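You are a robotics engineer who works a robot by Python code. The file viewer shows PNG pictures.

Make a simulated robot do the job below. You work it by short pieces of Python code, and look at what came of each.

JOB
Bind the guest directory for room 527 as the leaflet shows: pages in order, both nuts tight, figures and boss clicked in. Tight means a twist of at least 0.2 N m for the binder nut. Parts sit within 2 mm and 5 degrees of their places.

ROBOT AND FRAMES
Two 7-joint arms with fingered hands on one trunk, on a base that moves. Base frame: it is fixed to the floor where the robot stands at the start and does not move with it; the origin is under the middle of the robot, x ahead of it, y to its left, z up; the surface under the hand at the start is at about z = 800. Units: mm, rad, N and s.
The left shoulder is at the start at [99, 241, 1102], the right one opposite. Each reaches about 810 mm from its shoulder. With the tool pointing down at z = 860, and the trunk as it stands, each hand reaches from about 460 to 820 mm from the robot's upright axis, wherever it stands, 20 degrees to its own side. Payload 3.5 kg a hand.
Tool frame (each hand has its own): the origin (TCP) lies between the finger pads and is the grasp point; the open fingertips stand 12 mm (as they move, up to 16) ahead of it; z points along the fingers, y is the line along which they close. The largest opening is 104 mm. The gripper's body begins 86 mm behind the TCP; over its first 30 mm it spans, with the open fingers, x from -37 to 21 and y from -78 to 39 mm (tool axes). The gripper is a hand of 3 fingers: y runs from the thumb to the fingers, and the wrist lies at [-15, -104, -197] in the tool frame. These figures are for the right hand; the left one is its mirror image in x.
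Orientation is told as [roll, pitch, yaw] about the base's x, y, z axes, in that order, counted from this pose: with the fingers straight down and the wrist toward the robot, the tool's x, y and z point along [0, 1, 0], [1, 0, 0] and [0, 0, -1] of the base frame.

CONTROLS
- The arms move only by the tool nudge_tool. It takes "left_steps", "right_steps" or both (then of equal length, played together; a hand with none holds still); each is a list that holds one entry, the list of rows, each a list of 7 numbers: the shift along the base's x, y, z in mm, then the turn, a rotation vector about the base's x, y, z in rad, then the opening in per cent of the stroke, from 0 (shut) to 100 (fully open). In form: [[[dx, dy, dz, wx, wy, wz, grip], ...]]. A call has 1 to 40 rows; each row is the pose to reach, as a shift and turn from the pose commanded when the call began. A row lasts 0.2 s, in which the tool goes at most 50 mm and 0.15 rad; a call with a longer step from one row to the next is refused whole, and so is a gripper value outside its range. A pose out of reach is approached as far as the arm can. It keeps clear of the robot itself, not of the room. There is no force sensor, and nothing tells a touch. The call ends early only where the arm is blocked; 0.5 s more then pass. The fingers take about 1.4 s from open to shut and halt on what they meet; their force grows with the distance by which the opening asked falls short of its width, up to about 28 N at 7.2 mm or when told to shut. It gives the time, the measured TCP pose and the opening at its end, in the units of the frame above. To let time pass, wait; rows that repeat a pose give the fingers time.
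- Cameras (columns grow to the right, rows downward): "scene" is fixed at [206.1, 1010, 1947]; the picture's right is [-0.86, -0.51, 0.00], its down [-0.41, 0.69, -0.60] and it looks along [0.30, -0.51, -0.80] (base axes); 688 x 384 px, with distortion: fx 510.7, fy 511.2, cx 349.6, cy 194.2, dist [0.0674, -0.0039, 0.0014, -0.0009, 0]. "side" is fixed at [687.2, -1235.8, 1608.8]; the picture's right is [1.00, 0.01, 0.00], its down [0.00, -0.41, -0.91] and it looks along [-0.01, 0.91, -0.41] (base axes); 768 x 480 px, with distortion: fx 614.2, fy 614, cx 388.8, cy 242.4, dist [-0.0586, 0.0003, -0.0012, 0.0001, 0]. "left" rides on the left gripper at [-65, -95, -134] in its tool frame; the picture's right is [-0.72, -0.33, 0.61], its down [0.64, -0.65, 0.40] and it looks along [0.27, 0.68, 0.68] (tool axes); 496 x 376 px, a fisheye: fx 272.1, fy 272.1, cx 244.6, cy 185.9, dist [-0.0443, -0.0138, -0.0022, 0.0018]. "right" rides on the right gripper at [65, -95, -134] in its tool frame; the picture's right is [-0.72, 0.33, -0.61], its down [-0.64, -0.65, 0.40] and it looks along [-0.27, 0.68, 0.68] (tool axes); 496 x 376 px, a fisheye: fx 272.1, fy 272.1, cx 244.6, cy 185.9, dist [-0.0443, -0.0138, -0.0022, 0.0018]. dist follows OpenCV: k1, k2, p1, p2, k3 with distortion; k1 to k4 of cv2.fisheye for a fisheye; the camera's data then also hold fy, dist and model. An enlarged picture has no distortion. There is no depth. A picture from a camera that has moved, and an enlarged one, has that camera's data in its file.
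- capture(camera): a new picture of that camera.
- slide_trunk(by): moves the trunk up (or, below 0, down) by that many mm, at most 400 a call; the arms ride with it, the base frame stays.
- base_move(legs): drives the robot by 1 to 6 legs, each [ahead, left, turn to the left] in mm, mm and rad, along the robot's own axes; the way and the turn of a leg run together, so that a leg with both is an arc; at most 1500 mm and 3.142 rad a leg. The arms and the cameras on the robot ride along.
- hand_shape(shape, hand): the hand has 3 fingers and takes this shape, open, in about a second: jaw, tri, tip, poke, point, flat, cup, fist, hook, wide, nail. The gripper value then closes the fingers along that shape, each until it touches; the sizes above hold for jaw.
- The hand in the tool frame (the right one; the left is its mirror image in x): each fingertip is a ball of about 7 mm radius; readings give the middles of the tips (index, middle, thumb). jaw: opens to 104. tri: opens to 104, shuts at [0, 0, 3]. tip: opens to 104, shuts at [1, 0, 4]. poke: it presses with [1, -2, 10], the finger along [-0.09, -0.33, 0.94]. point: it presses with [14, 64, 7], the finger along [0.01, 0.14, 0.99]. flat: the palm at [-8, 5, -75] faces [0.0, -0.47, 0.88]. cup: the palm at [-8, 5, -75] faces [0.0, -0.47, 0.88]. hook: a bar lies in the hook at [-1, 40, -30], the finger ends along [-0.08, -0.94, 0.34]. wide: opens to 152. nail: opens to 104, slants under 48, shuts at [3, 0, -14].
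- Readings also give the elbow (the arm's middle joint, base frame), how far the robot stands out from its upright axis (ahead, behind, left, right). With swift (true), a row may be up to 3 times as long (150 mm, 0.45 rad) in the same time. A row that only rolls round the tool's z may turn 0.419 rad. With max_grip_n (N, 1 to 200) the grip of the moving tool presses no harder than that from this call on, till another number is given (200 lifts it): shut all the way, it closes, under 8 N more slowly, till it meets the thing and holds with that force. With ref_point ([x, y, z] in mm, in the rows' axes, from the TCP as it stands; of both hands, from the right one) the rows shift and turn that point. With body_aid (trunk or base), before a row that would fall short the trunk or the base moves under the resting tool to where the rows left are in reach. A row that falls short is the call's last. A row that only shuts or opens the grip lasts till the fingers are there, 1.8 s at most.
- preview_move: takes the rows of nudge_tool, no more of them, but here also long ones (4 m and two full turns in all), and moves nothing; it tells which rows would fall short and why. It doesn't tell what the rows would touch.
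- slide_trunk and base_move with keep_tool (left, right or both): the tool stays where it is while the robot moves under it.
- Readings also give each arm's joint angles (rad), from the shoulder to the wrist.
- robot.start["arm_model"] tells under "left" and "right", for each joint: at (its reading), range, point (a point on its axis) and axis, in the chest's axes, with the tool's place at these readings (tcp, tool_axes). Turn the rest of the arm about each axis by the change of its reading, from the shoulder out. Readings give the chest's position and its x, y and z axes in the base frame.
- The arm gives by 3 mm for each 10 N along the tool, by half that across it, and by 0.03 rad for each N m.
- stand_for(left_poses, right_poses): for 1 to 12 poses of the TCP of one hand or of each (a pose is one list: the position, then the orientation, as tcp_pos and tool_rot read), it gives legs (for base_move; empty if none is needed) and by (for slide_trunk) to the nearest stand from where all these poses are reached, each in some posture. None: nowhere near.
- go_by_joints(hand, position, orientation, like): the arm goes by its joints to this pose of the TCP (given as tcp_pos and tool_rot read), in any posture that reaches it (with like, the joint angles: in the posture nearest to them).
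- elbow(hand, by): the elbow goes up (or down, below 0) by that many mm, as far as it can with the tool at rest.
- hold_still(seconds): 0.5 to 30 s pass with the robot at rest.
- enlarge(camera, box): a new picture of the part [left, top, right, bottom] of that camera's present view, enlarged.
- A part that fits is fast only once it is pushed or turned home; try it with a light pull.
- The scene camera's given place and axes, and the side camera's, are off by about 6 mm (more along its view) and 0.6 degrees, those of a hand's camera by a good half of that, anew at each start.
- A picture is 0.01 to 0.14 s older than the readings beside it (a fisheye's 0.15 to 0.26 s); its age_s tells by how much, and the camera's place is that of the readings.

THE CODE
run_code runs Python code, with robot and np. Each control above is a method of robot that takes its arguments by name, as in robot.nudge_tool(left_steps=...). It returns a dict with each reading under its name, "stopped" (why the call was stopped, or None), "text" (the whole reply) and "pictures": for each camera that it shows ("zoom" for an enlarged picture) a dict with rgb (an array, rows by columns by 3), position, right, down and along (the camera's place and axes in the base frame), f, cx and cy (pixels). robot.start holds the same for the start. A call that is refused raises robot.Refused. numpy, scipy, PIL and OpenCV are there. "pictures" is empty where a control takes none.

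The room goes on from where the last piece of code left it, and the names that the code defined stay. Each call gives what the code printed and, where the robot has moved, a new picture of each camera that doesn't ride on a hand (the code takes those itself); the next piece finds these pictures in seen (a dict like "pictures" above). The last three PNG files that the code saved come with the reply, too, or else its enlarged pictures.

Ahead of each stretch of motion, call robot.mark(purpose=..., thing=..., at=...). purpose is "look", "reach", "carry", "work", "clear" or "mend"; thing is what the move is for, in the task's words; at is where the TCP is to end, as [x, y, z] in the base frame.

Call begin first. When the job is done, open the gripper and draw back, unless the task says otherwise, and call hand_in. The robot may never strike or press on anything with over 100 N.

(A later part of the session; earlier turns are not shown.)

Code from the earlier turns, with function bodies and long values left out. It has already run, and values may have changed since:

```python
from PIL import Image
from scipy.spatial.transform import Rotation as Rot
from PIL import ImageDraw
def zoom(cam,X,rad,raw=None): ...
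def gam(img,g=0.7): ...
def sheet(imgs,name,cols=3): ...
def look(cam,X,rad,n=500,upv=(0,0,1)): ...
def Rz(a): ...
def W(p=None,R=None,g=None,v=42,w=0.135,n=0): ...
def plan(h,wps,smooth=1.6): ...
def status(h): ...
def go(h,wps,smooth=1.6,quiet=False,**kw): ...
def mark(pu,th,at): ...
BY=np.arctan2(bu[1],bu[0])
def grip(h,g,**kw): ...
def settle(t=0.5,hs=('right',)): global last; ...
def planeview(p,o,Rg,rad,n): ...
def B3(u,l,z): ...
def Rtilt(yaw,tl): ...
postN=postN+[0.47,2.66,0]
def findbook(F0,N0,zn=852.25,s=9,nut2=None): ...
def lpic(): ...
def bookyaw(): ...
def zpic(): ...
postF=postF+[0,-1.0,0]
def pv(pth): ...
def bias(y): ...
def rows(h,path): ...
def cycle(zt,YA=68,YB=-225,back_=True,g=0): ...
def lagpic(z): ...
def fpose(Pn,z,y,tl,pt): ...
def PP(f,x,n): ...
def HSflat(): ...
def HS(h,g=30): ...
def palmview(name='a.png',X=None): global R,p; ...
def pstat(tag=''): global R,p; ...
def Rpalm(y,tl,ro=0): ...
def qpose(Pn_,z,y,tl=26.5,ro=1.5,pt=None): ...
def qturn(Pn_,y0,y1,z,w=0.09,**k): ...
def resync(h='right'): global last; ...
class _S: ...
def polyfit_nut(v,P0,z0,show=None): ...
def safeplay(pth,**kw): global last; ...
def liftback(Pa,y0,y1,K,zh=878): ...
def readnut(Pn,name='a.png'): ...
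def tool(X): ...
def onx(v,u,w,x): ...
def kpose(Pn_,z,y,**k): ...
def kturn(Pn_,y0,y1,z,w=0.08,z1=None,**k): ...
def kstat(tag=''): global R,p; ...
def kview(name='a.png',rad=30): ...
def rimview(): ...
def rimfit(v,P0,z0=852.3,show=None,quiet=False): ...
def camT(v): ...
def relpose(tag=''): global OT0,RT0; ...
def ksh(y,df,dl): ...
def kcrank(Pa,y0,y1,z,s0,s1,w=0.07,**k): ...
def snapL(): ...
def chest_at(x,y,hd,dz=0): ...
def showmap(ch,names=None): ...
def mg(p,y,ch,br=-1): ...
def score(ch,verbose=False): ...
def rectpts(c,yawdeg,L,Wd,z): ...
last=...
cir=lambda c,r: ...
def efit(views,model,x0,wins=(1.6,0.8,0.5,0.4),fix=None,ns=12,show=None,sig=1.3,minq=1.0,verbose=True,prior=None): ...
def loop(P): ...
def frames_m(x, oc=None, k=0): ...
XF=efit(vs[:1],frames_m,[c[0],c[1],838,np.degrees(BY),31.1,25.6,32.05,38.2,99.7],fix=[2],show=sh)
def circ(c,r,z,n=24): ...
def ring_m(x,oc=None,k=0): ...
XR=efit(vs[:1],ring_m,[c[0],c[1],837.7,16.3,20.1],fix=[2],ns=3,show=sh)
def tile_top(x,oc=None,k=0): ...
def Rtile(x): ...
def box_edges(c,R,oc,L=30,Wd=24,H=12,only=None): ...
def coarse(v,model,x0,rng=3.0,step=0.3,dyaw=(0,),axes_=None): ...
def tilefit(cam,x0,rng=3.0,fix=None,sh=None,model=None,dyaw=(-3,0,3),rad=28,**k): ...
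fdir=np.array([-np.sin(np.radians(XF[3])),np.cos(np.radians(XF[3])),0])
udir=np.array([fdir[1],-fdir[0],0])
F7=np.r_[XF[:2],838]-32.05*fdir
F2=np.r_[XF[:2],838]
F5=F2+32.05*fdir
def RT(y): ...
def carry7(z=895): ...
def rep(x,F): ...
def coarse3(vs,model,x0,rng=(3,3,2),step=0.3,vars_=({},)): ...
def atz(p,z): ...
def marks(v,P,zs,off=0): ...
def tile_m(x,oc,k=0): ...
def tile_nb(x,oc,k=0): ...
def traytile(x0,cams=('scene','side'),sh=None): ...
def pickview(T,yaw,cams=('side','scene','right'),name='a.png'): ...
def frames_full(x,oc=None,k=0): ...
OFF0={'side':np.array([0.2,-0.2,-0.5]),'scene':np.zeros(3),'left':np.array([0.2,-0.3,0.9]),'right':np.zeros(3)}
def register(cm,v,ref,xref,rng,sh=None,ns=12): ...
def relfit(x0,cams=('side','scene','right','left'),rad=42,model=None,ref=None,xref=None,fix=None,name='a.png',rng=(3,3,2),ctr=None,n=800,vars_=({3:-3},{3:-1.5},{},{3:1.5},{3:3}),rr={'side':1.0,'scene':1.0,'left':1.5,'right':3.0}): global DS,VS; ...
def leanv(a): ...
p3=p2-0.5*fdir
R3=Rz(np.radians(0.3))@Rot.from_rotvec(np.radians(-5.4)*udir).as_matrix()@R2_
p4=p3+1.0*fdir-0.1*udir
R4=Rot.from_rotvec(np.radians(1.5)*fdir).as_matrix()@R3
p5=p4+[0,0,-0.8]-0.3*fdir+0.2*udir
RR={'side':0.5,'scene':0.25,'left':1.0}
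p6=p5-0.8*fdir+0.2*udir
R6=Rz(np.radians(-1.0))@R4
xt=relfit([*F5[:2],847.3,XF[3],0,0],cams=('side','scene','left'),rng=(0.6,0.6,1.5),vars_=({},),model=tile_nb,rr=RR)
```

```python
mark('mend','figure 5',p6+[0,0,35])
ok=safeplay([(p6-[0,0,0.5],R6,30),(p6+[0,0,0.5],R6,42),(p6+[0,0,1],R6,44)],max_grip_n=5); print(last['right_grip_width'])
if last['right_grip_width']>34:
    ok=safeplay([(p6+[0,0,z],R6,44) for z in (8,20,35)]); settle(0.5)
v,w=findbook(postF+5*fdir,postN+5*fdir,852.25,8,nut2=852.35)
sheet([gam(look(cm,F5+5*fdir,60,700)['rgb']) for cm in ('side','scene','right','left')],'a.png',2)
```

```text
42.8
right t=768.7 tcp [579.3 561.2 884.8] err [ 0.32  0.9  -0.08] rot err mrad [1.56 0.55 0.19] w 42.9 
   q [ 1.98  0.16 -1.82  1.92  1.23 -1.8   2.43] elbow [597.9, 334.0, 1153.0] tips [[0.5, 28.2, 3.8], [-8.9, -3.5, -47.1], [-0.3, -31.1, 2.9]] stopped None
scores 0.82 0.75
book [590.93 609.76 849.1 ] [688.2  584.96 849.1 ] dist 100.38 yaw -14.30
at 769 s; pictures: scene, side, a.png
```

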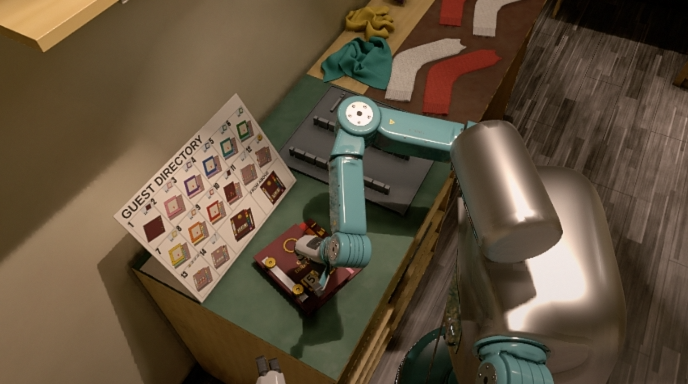

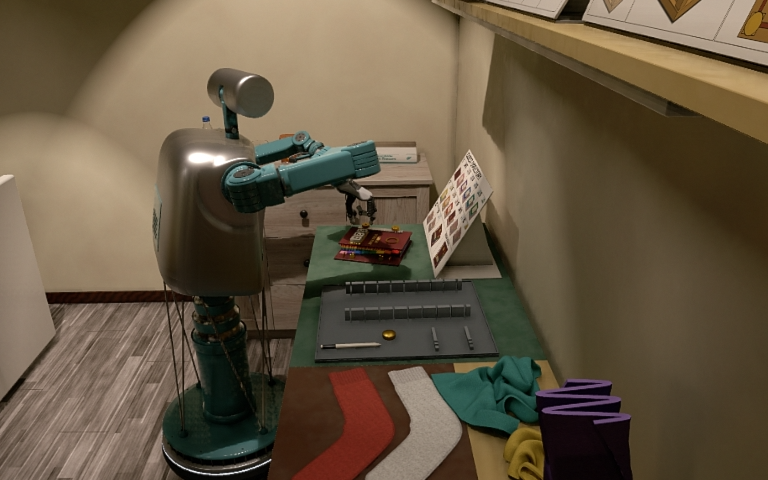

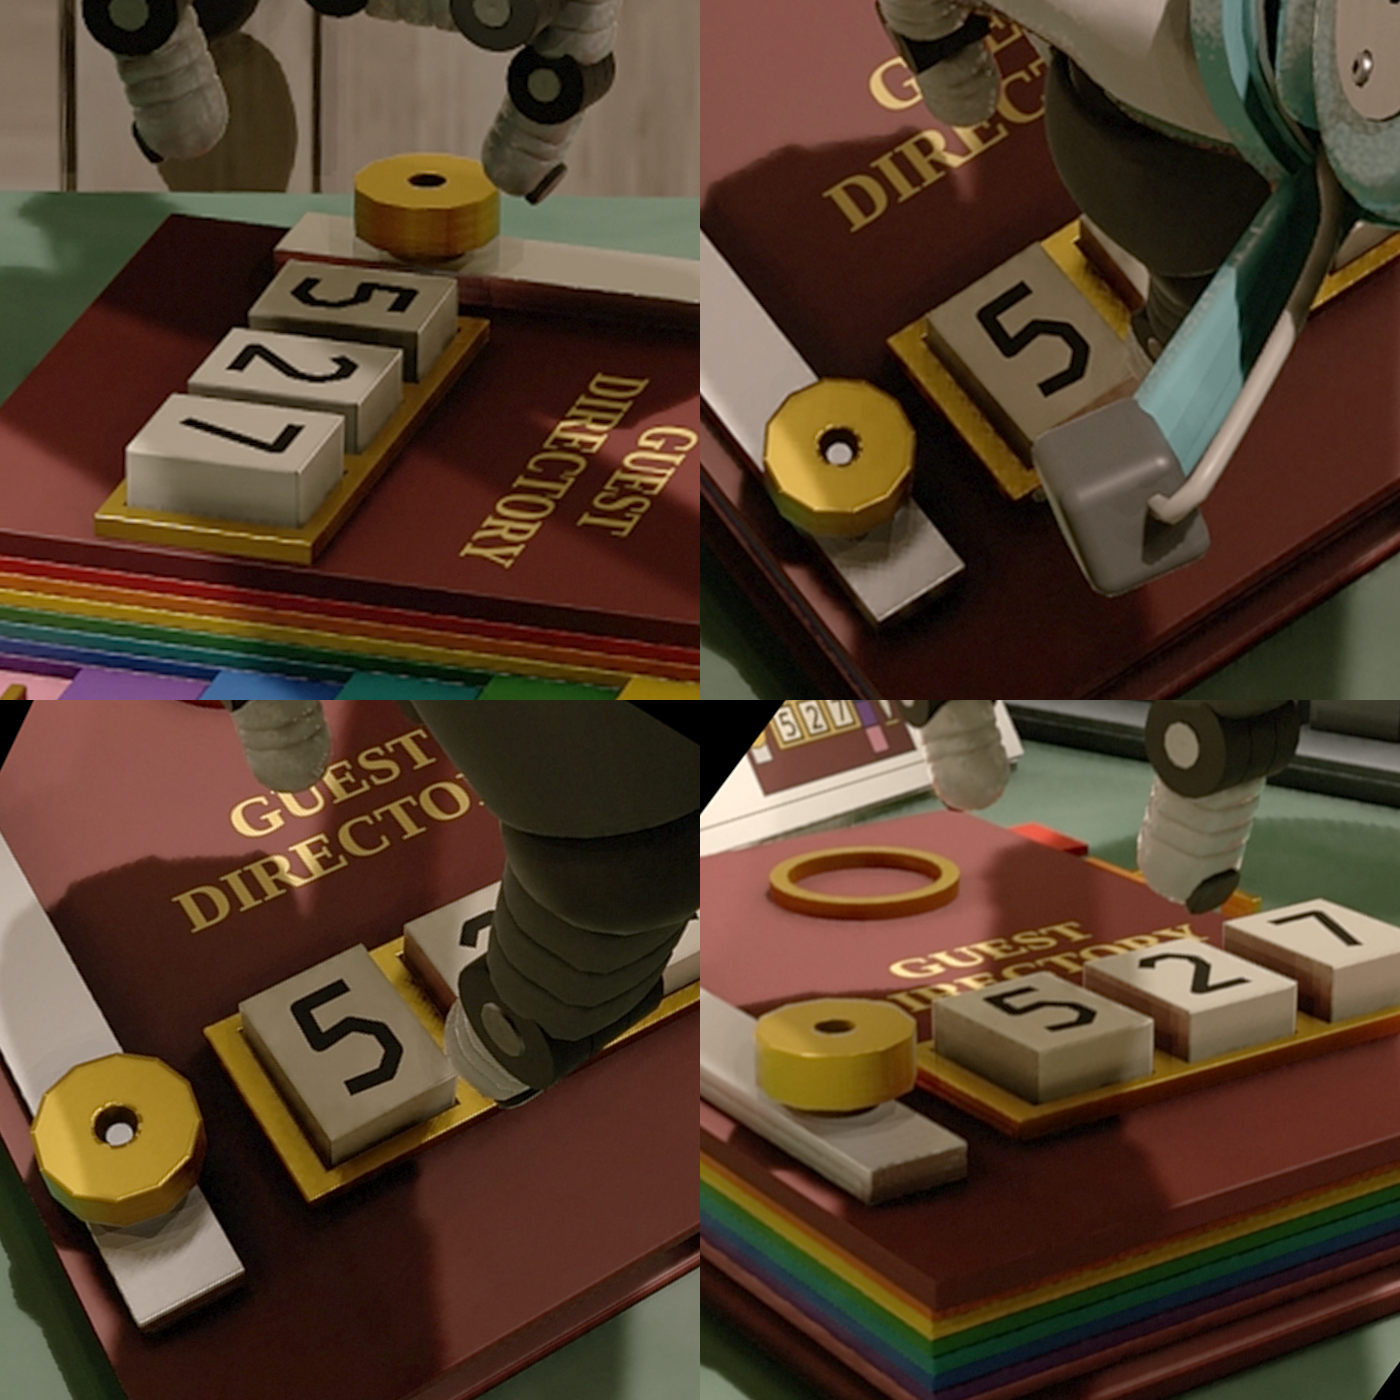

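```python
XFrel=np.array([(XF[:2]-[638.375,589.26])@udir[:2],(XF[:2]-[638.375,589.26])@fdir[:2]]); XRrel=np.array([(XR[:2]-[638.375,589.26])@udir[:2],(XR[:2]-[638.375,589.26])@fdir[:2]]); print(XFrel,XRrel)
def updbook():
    global F2,F5,F7,udir,fdir
    XF[:2]=B3(*XFrel,838)[:2]; XF[3]=np.degrees(BY)+0.03; XR[:2]=B3(*XRrel,838)[:2]
    fdir=np.array([-np.sin(np.radians(XF[3])),np.cos(np.radians(XF[3])),0]); udir=np.array([fdir[1],-fdir[0],0]); F2=np.r_[XF[:2],838]; F5=F2+32.03*fdir; F7=F2-32.03*fdir
updbook()
def frames_out(x,oc=None,k=0): return frames_full(x,oc,k)[12:]
RR={'side':0.6,'scene':0.5,'left':1.0,'right':2.5}
def heights(cams=('side','left','right','scene'),which=(('5',0),('2',1),('7',2))):
    for nm,i in which:
        F=(F5,F2,F7)[i]; x=relfit([*F[:2],847.6,XF[3],0,0],cams=cams,rng=(0.9,0.9,1.5),vars_=({},),model=tile_nb,ref=frames_out,rr=RR,ctr=F2+[0,0,4],rad=58,n=1000,name='t%s.png'%nm); print(nm,end=' '); rep(x,F)
heights(('side','left','right'))
```

```text
[-51.08 -72.5 ] [ 57.32 -72.63]
  offsets {'side': [0.11, -0.35, -0.82], 'left': [-0.42, -0.63, 0.7], 'right': [-0.48, -1.52, 0.51]}
  fit [579.7  571.1  845.74 -13.61  -0.45   0.16] med res 0.082 inl 0.80 n 168
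5 rel frame: du -0.44 dl 0.24 bottom above frame top -4.26  dyaw 0.66  lean u 0.0 l 0.5
  offsets {'side': [-0.07, -0.35, -0.79], 'left': [-0.39, -0.6, 0.67], 'right': [-0.51, -1.48, 0.66]}
  fit [571.57 540.05 845.7  -15.63  -0.6    0.75] med res 0.095 inl 0.72 n 163
2 rel frame: du -0.66 dl 0.17 bottom above frame top -4.30  dyaw -1.36  lean u 0.6 l 0.8
  offsets {'side': [0.12, -0.35, -0.82], 'left': [1.91, 1.11, 0.63], 'right': [-0.67, -1.36, 1.02]}
  fit [564.33 509.12 848.24 -15.06   1.05   1.82] med res 0.099 inl 0.77 n 163
7 rel frame: du -0.05 dl 0.44 bottom above frame top -1.76  dyaw -0.78  lean u 2.0 l -0.6
at 769 s; pictures: t5.png, t2.png, t7.png
```

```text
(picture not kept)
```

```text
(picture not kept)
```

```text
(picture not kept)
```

```python
def faceview(cam,sgn=-1,off=np.zeros(3),rad=55,n=1650):
    o=F2+sgn*15*udir+[0,0,3]+off; z=zoom(cam,o,rad*1.05); Rg=np.stack([np.array([0,0,1.]),-sgn*fdir,udir],1); v=planeview(z,o,Rg,rad,n); return gam(v['rgb'],0.6)[n//2-190:n//2+190]
def fv(cams=(('left',-1),('right',-1),('side',1)),name='a.png'):
    ims=[faceview(c,s,OFF0[c]) for c,s in cams]; im=Image.fromarray(np.concatenate(ims)); d=ImageDraw.Draw(im)
    for k in range(len(ims)):
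        for z in (838,847):
            y=k*380+190-(z-841)*15
            for x in range(0,1650,30): d.line([(x,y),(x+3,y)],fill=(0,255,255))
    im.save(name)
fv()
```

```text
at 769 s; pictures: a.png
```

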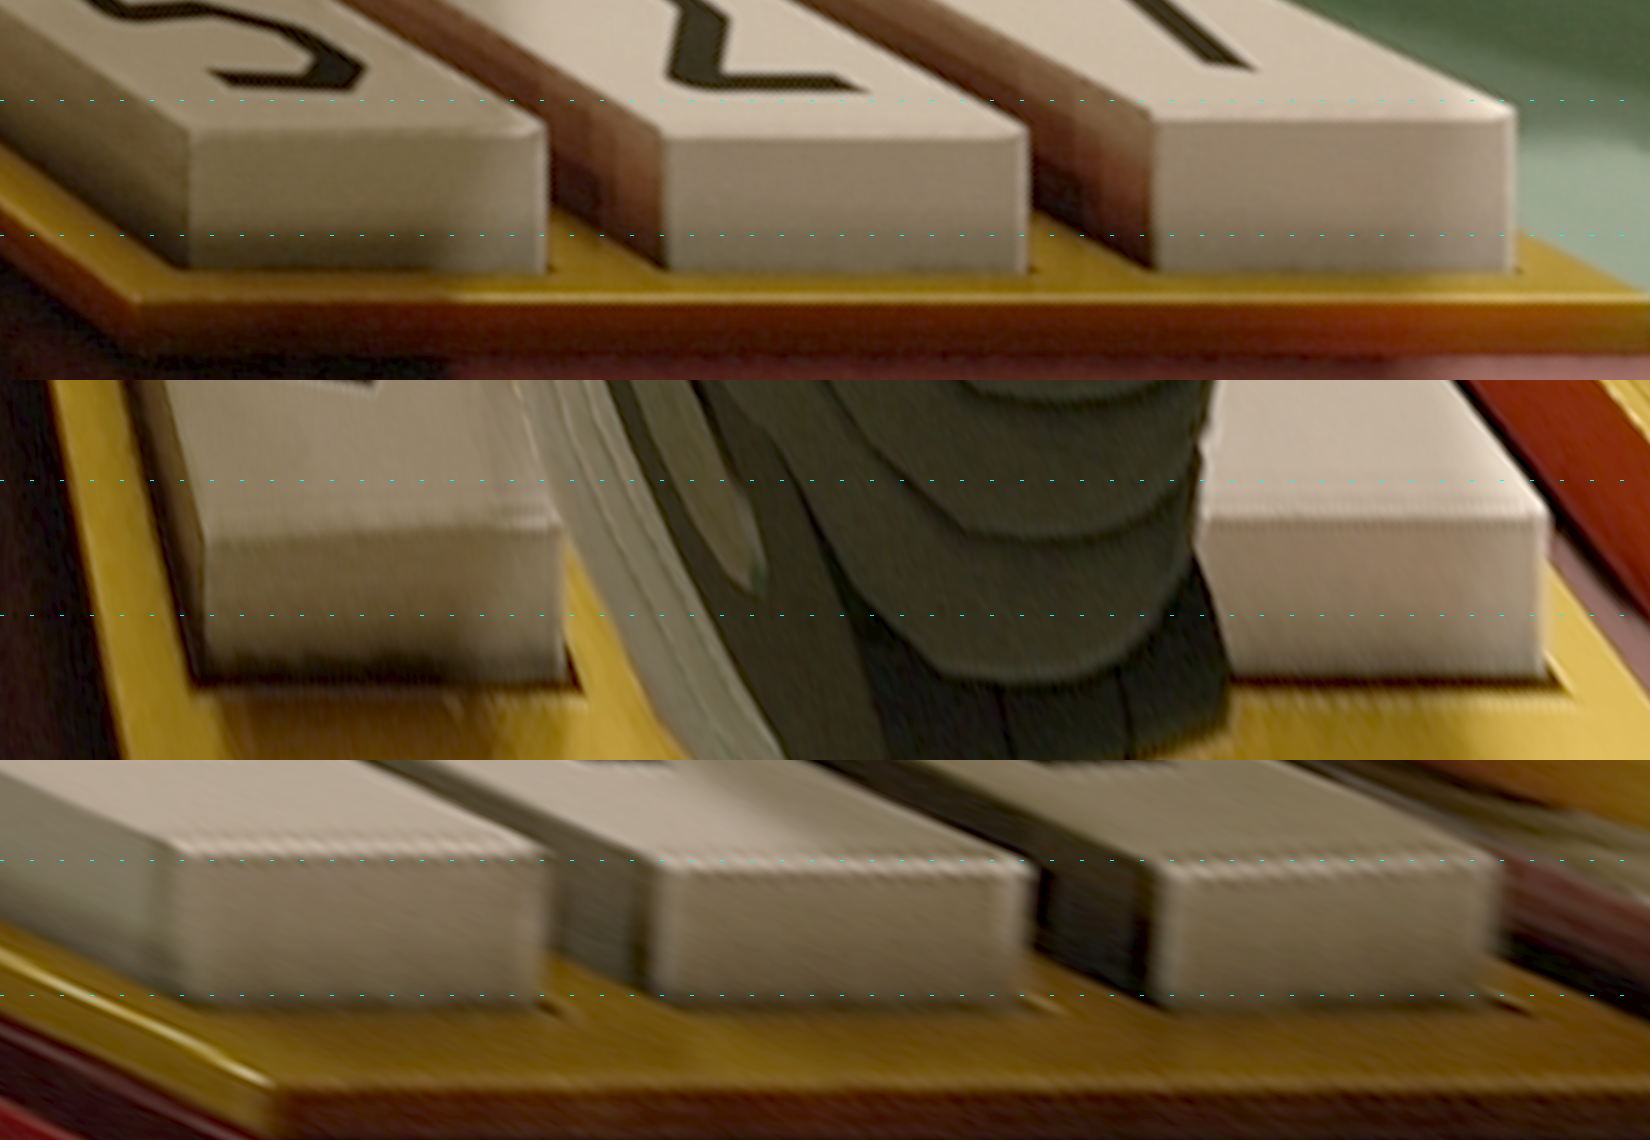

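```python
Rq=Rtilt(XF[3],2.0); q5=F5-[1.8,0.6,0]
mark('work','figure 5',atz(q5,849.8))
go('right',[W(atz(q5,862),Rq,g=39,v=14),W(atz(q5,849.8),v=7)],smooth=1.0,quiet=True); grip('right',0,max_grip_n=3,quiet=True); settle(0.5)
def faces(cams=(('left',-1),('side',1))): return [faceview(c,s,OFF0[c]) for c,s in cams]
def showfaces(L,name='a.png'):
    ims=[a[k] for k in range(len(L[0])) for a in L]; im=Image.fromarray(np.concatenate(ims)); d=ImageDraw.Draw(im)
    for k in range(len(ims)):
        for z in (838,847):
            y=k*380+190-(z-841)*15
            for x in range(0,1650,30): d.line([(x,y),(x+3,y)],fill=(0,255,255))
    im.save(name)
A=faces()
ok=safeplay([(atz(q5,851.6),Rq,0)]); settle(0.5); B=faces(); showfaces([A,B])
```

```text
right t=772.0 tcp [580.  570.4 849.6] err [ 1.74  0.23 -0.2 ] rot err mrad [-0.27 -1.06  4.08] w 22.1 
   q [ 1.91  0.1  -1.88  1.86  1.16 -1.78  2.44] elbow [593.2, 348.9, 1128.8] tips [[0.4, 16.7, 3.4], [-7.5, -3.4, -52.7], [-0.2, -18.0, 2.9]] stopped None
right t=774.1 tcp [579.7 570.9 849.6] err [ 1.44  0.73 -2.  ] rot err mrad [-0.5   2.09  3.05] w 22.8 
   q [ 1.91  0.11 -1.88  1.86  1.16 -1.78  2.44] elbow [593.2, 348.9, 1128.8] tips [[0.4, 16.7, 3.4], [-9.5, -2.9, -52.9], [-1.0, -18.5, 1.8]] stopped None
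at 774 s; pictures: scene, side, a.png
```

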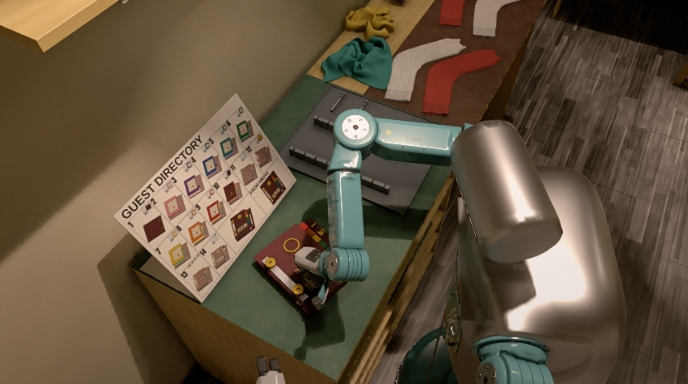

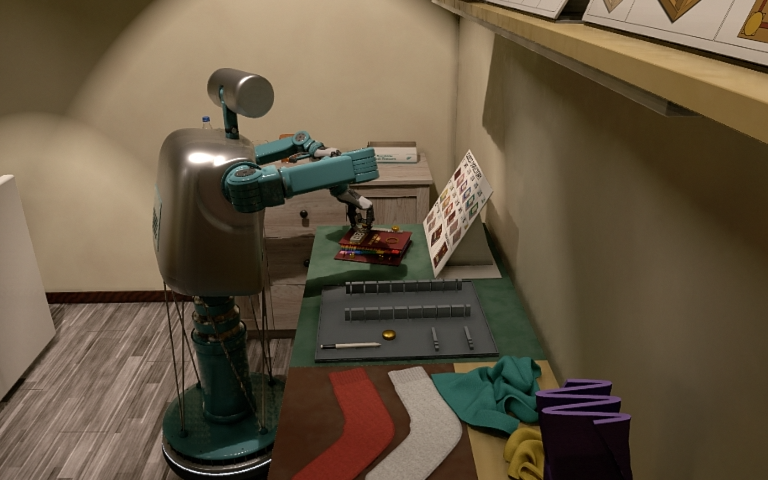

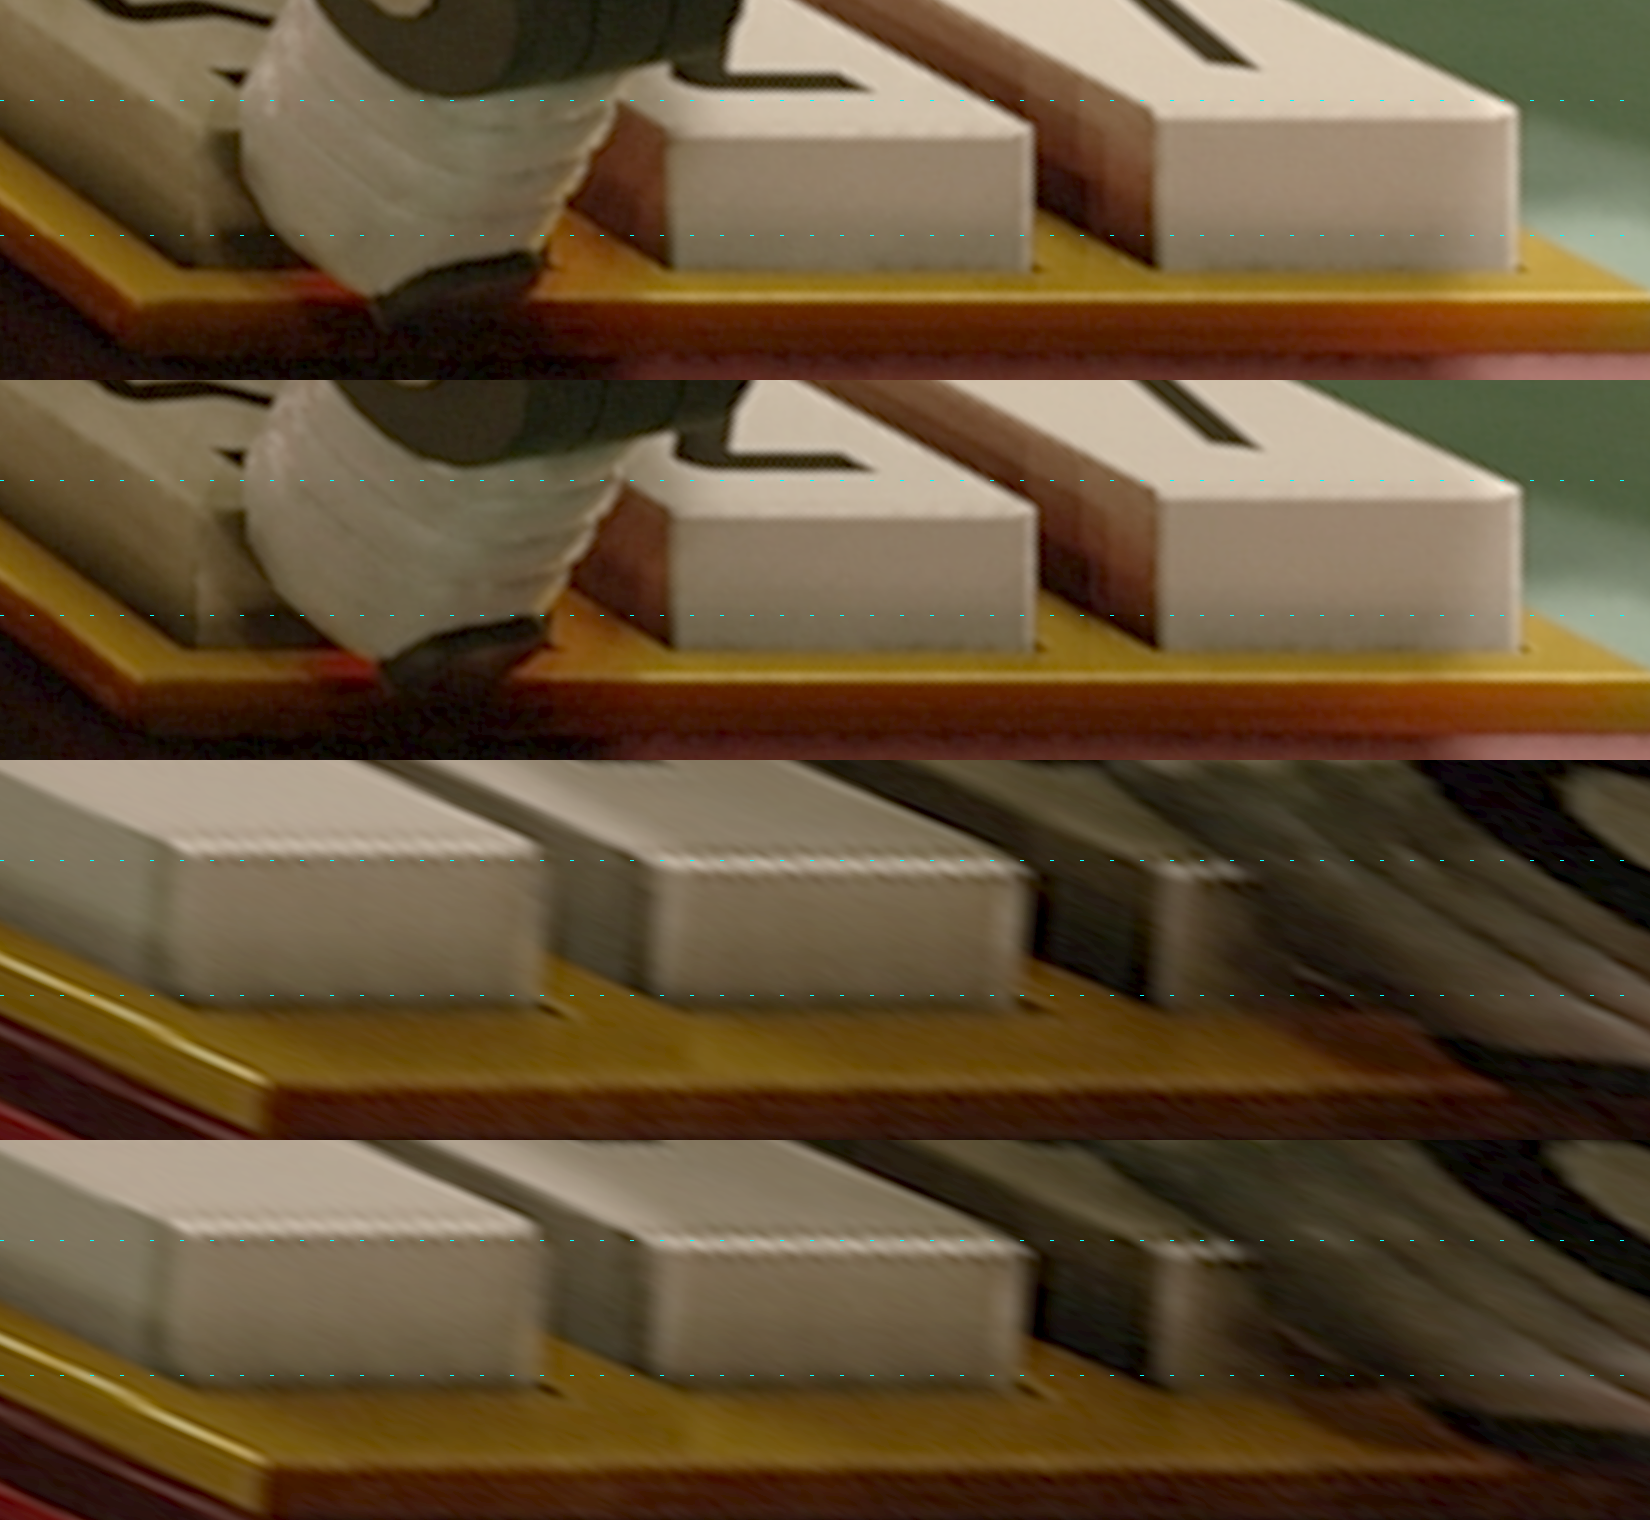

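```python
mark('clear','figure 5',atz(q5,868))
ok=safeplay([(atz(q5,849.8),Rq,0)]); ok=safeplay([(atz(q5,849.8),Rq,41)],max_grip_n=5); print(last['right_grip_width'])
q7=F7-[1.8,0.6,0]
mark('mend','figure 7',atz(q7,850.5))
pth=plan('right',[W(atz(q5,869),v=9),W(atz(q7,869),v=28),W(atz(q7,850.5),v=8)],smooth=1.2); print(len(pth),pv(pth)); print(np.round([[ (p-q5)@fdir,p[2]] for p,_,_ in pth]).T)
if 'every' in pv(pth) and last['right_grip_width']>37:
    ok=safeplay(pth); grip('right',0,max_grip_n=5,quiet=True); settle(0.5); A=faces(); showfaces([A])
    sheet([gam(look(cm,F7+[0,0,4],42,700)['rgb']) for cm in ('side','right')],'b.png',2)
```

```text
42.2
8 every row is in reach
[[  0.   0.  -9. -35. -58. -64. -64. -64.]
 [854. 862. 868. 869. 868. 862. 854. 850.]]
right t=779.9 tcp [565.  509.2 850.8] err [2.53 1.12 0.3 ] rot err mrad [ 0.95 -0.33  4.12] w 24.6 
   q [ 1.99  0.23 -1.96  2.13  1.19 -1.76  2.59] elbow [606.8, 310.5, 1150.5] tips [[0.2, 18.5, 4.0], [-8.3, -3.2, -55.7], [0.1, -21.9, 3.3]] stopped None
at 780 s; pictures: scene, side, a.png, b.png
```

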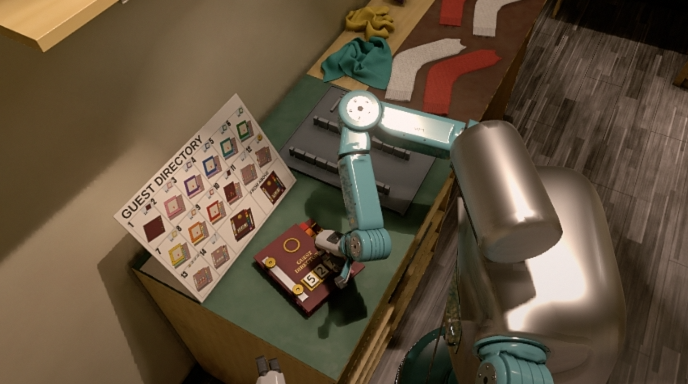

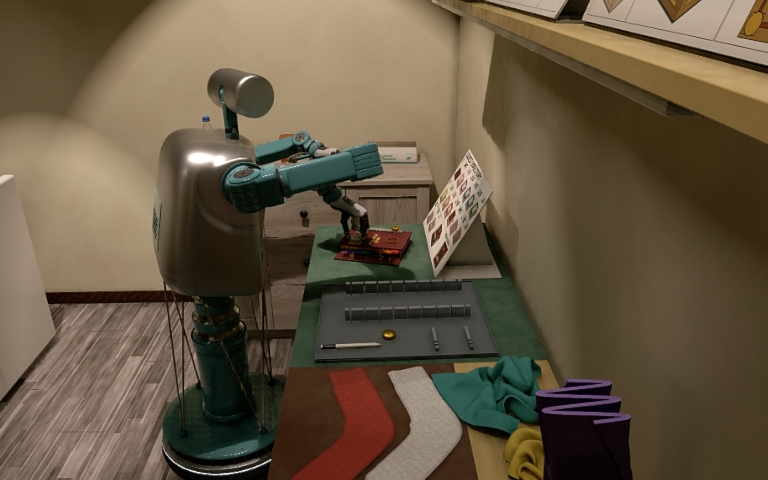

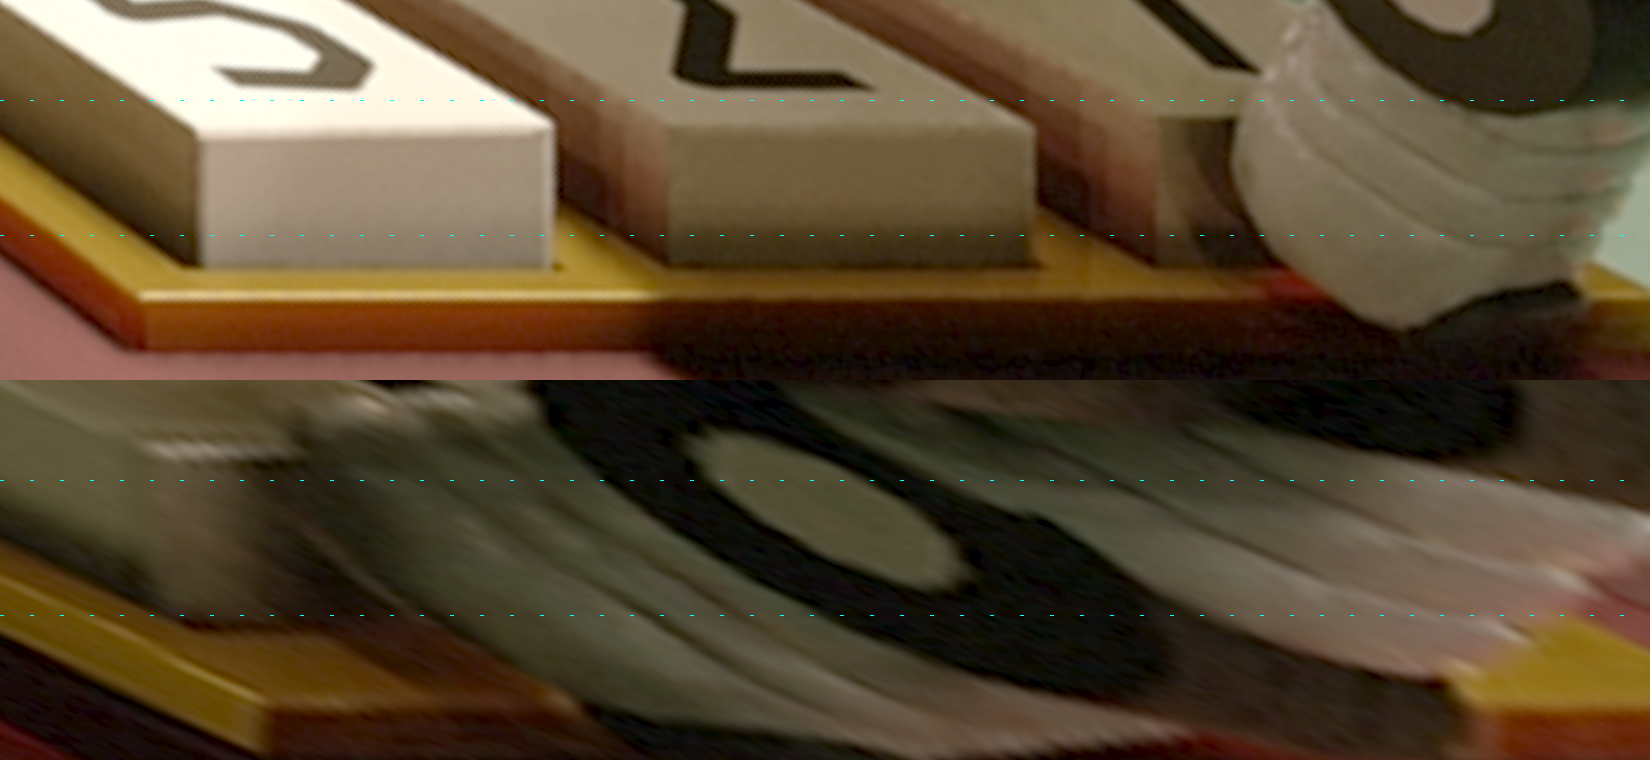

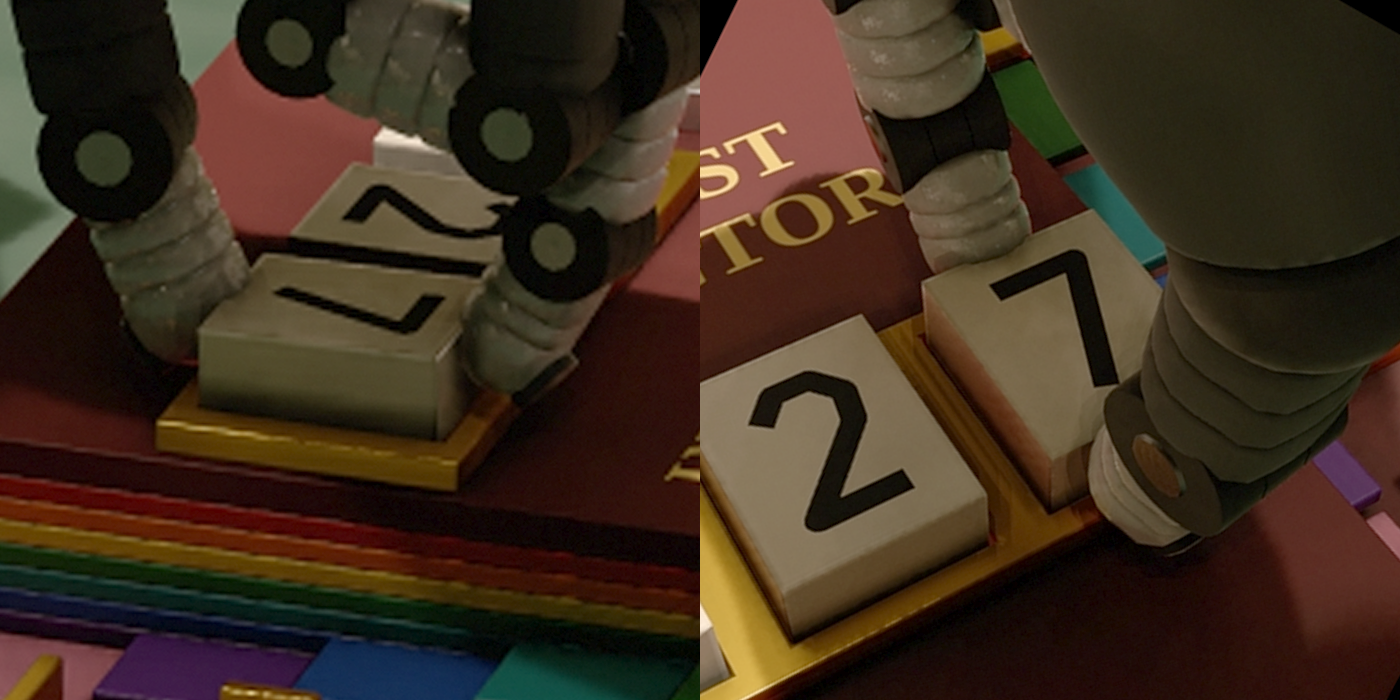

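```python
ok=safeplay([(atz(q7,z),Rq,0) for z in (853,858,865)]); settle(0.5)
def ref52(x,oc=None,k=0):
    a=np.radians(x[3]); f=np.array([-np.sin(a),np.cos(a),0]); c=np.array(x[:3]); E=frames_full(x,oc,k); E=E[:4]+E[12:]
    for j in (0,1): E+=box_edges(c+j*x[6]*f+[0,0,9.1],Rz(a),oc,only='nobot')
    return E
RR={'side':1.0,'scene':1.0,'left':3.0,'right':3.0}
xt=relfit([*F7[:2],863,XF[3],0,0],rng=(1.8,1.8,2.1),vars_=({},{4:-0.7,5:-2.9}),ref=ref52,rr=RR,ctr=F7+10*fdir+[0,0,10],rad=48); rep(xt,F7)
```

```text
right t=781.3 tcp [563.8 509.3 864.1] err [ 1.33  1.22 -0.9 ] rot err mrad [ 0.95 -0.33  4.12] w 24.3 
   q [ 2.01  0.24 -1.93  2.15  1.22 -1.78  2.58] elbow [606.1, 306.6, 1159.5] tips [[0.2, 18.5, 4.0], [-8.3, -3.2, -55.7], [0.1, -21.9, 3.3]] stopped None
  offsets {'side': [0.43, -0.15, -0.41], 'scene': [0.15, -0.01, 0.05], 'right': [-1.36, -0.82, 0.23], 'left': [-0.86, -0.42, -0.46]}
  fit [562.92 508.74 861.77 -14.51   1.09  -1.23] med res 0.088 inl 0.76 n 308
rel frame: du -1.32 dl -0.28 bottom above frame top 11.77  dyaw -0.24  lean u -0.9 l -1.4
at 781 s; pictures: scene, side, a.png
```

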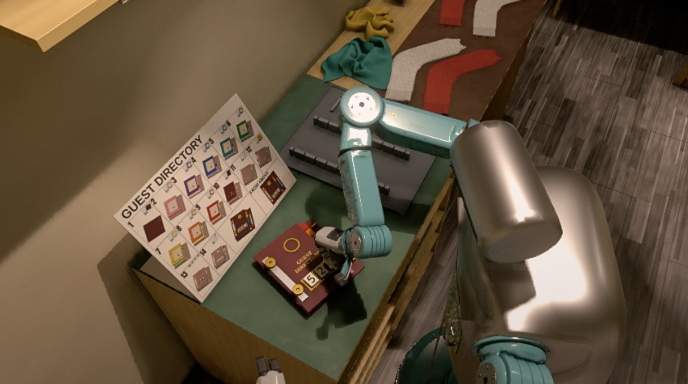

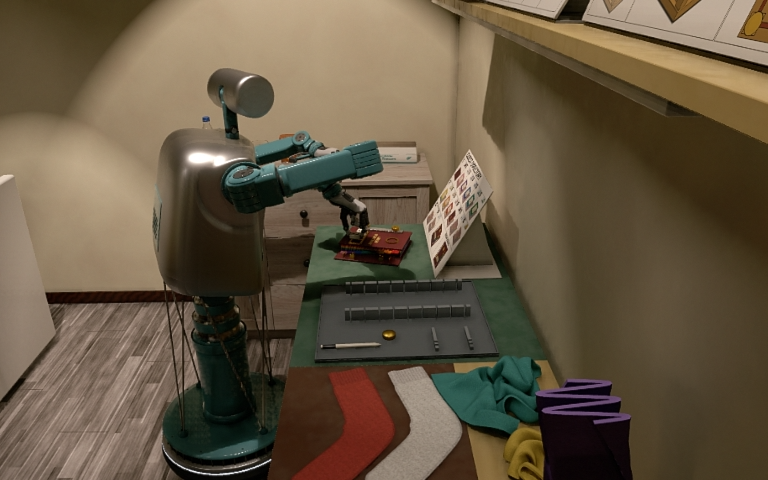

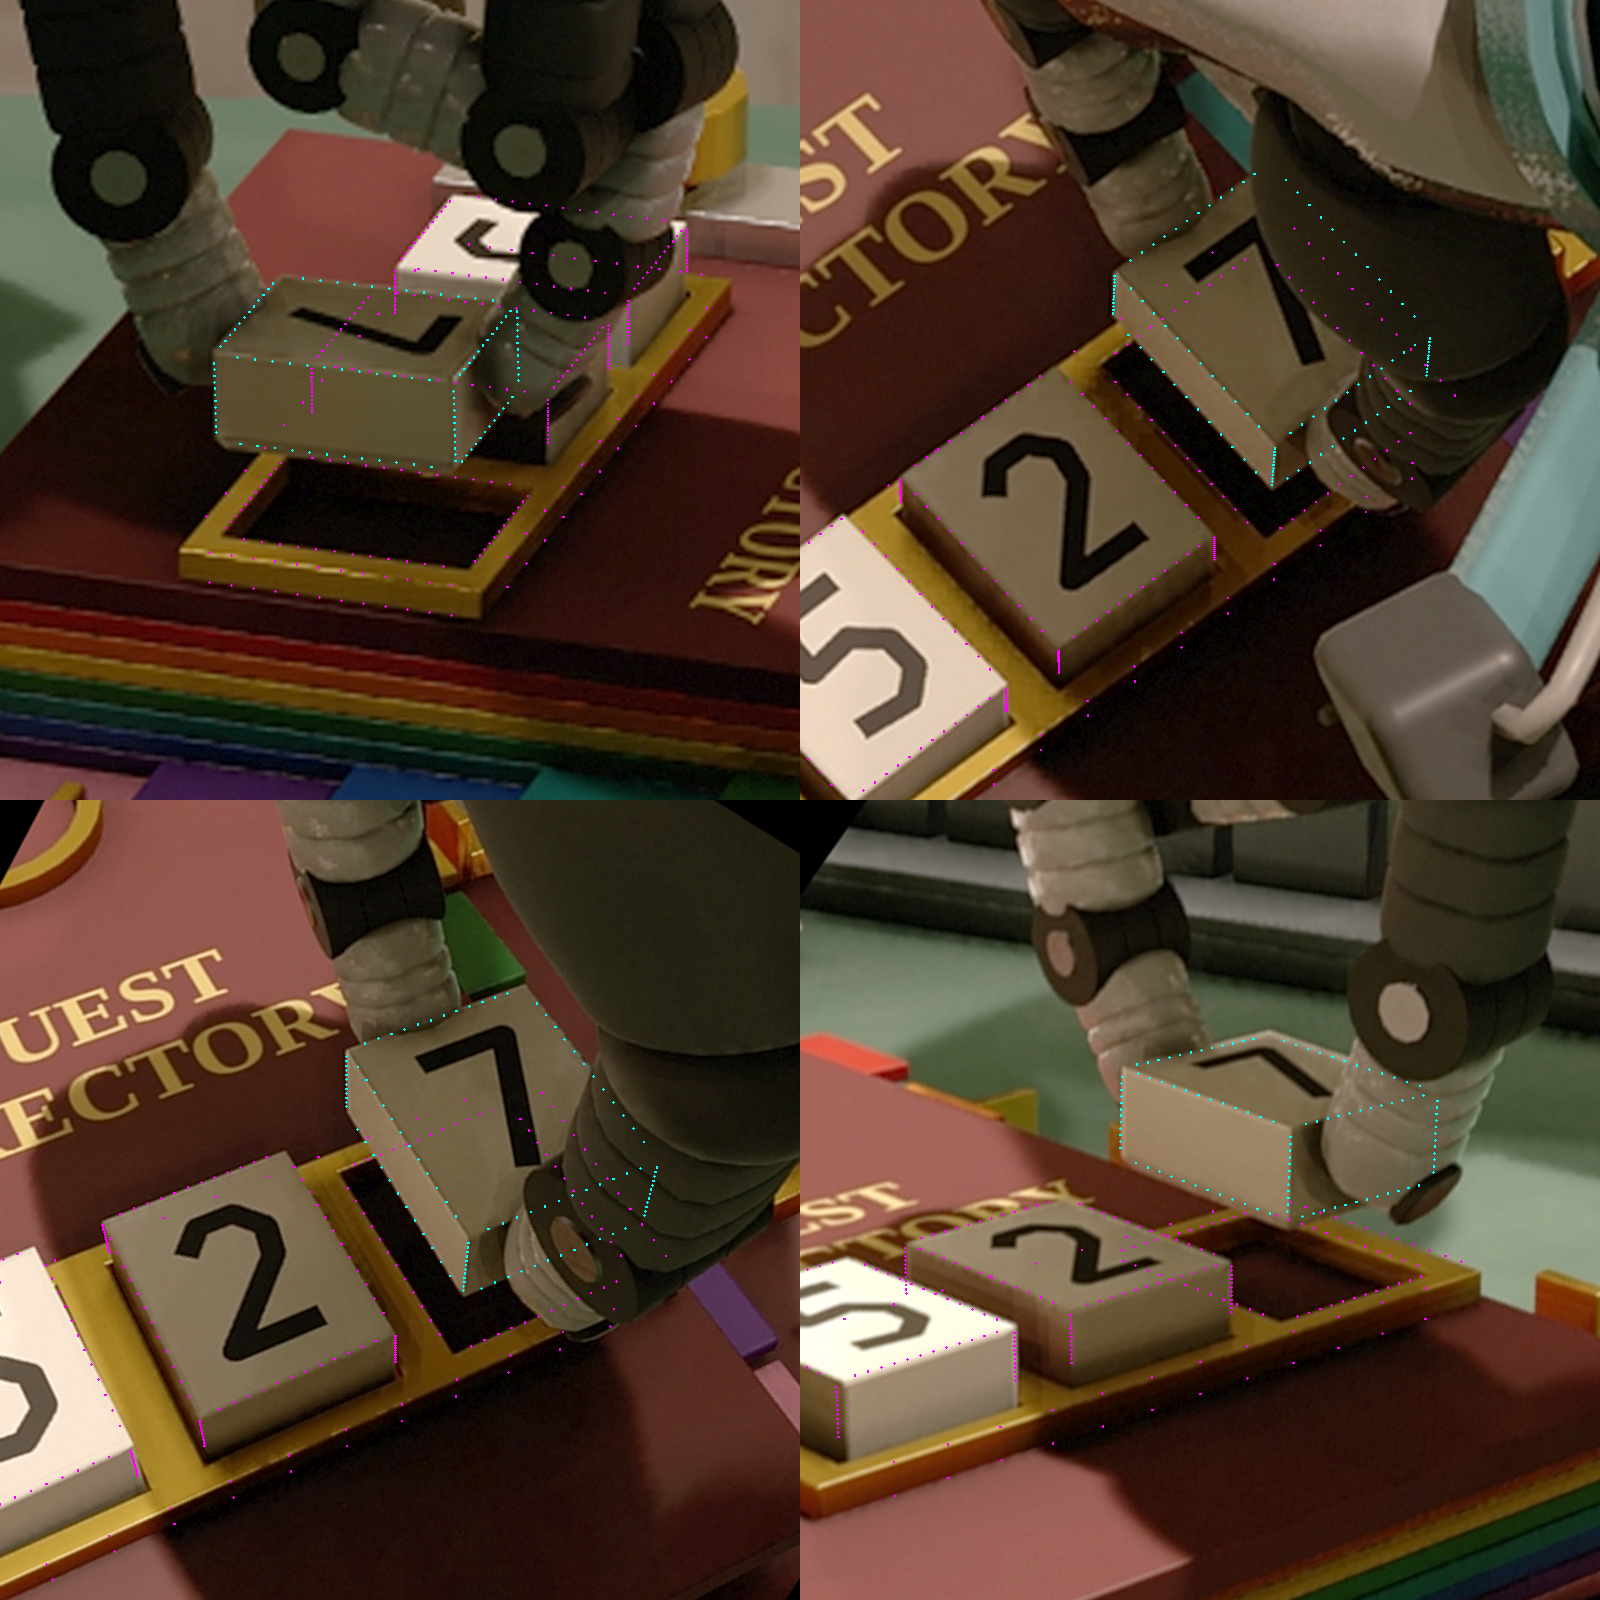

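```python
OFF0['left']=np.array([-0.8,-0.4,-0.45]); RR={'side':0.8,'scene':0.6,'left':1.0,'right':3.0}
q7b=q7+1.0*udir+0.4*fdir
mark('carry','figure 7',atz(q7b,850.5))
go('right',[W(atz(q7b,853.8),v=5)],smooth=0.8,quiet=True); settle(0.5)
def fit7(z,**k):
    x=relfit([*F7[:2],z,XF[3],0.5,-0.5],rng=(1.2,1.2,1.5),ref=ref52,rr=RR,ctr=F7+10*fdir+[0,0,6],rad=48,model=tile_nb,**{'vars_':({},),**k}); rep(x,F7); return x
xt=fit7(851.6)
```

```text
right t=782.9 tcp [564.8 507.9 854.3] err [ 1.26 -0.32  0.5 ] rot err mrad [ 0.95 -0.33  4.12] w 25.4 
   q [ 1.99  0.24 -1.95  2.14  1.19 -1.77  2.59] elbow [601.5, 307.4, 1153.6] tips [[0.2, 18.5, 4.0], [-7.8, -2.4, -56.6], [-1.3, -22.0, 2.7]] stopped None
  offsets {'side': [0.35, -0.14, -0.37], 'scene': [0.17, -0.05, 0.08], 'right': [-1.34, -0.82, 0.61], 'left': [-1.05, -0.54, -0.49]}
  fit [563.98 507.32 851.5  -12.21  -0.6   -1.05] med res 0.086 inl 0.74 n 215
rel frame: du 0.06 dl -1.40 bottom above frame top 1.50  dyaw 2.06  lean u -1.2 l 0.3
at 783 s; pictures: scene, side, a.png
```

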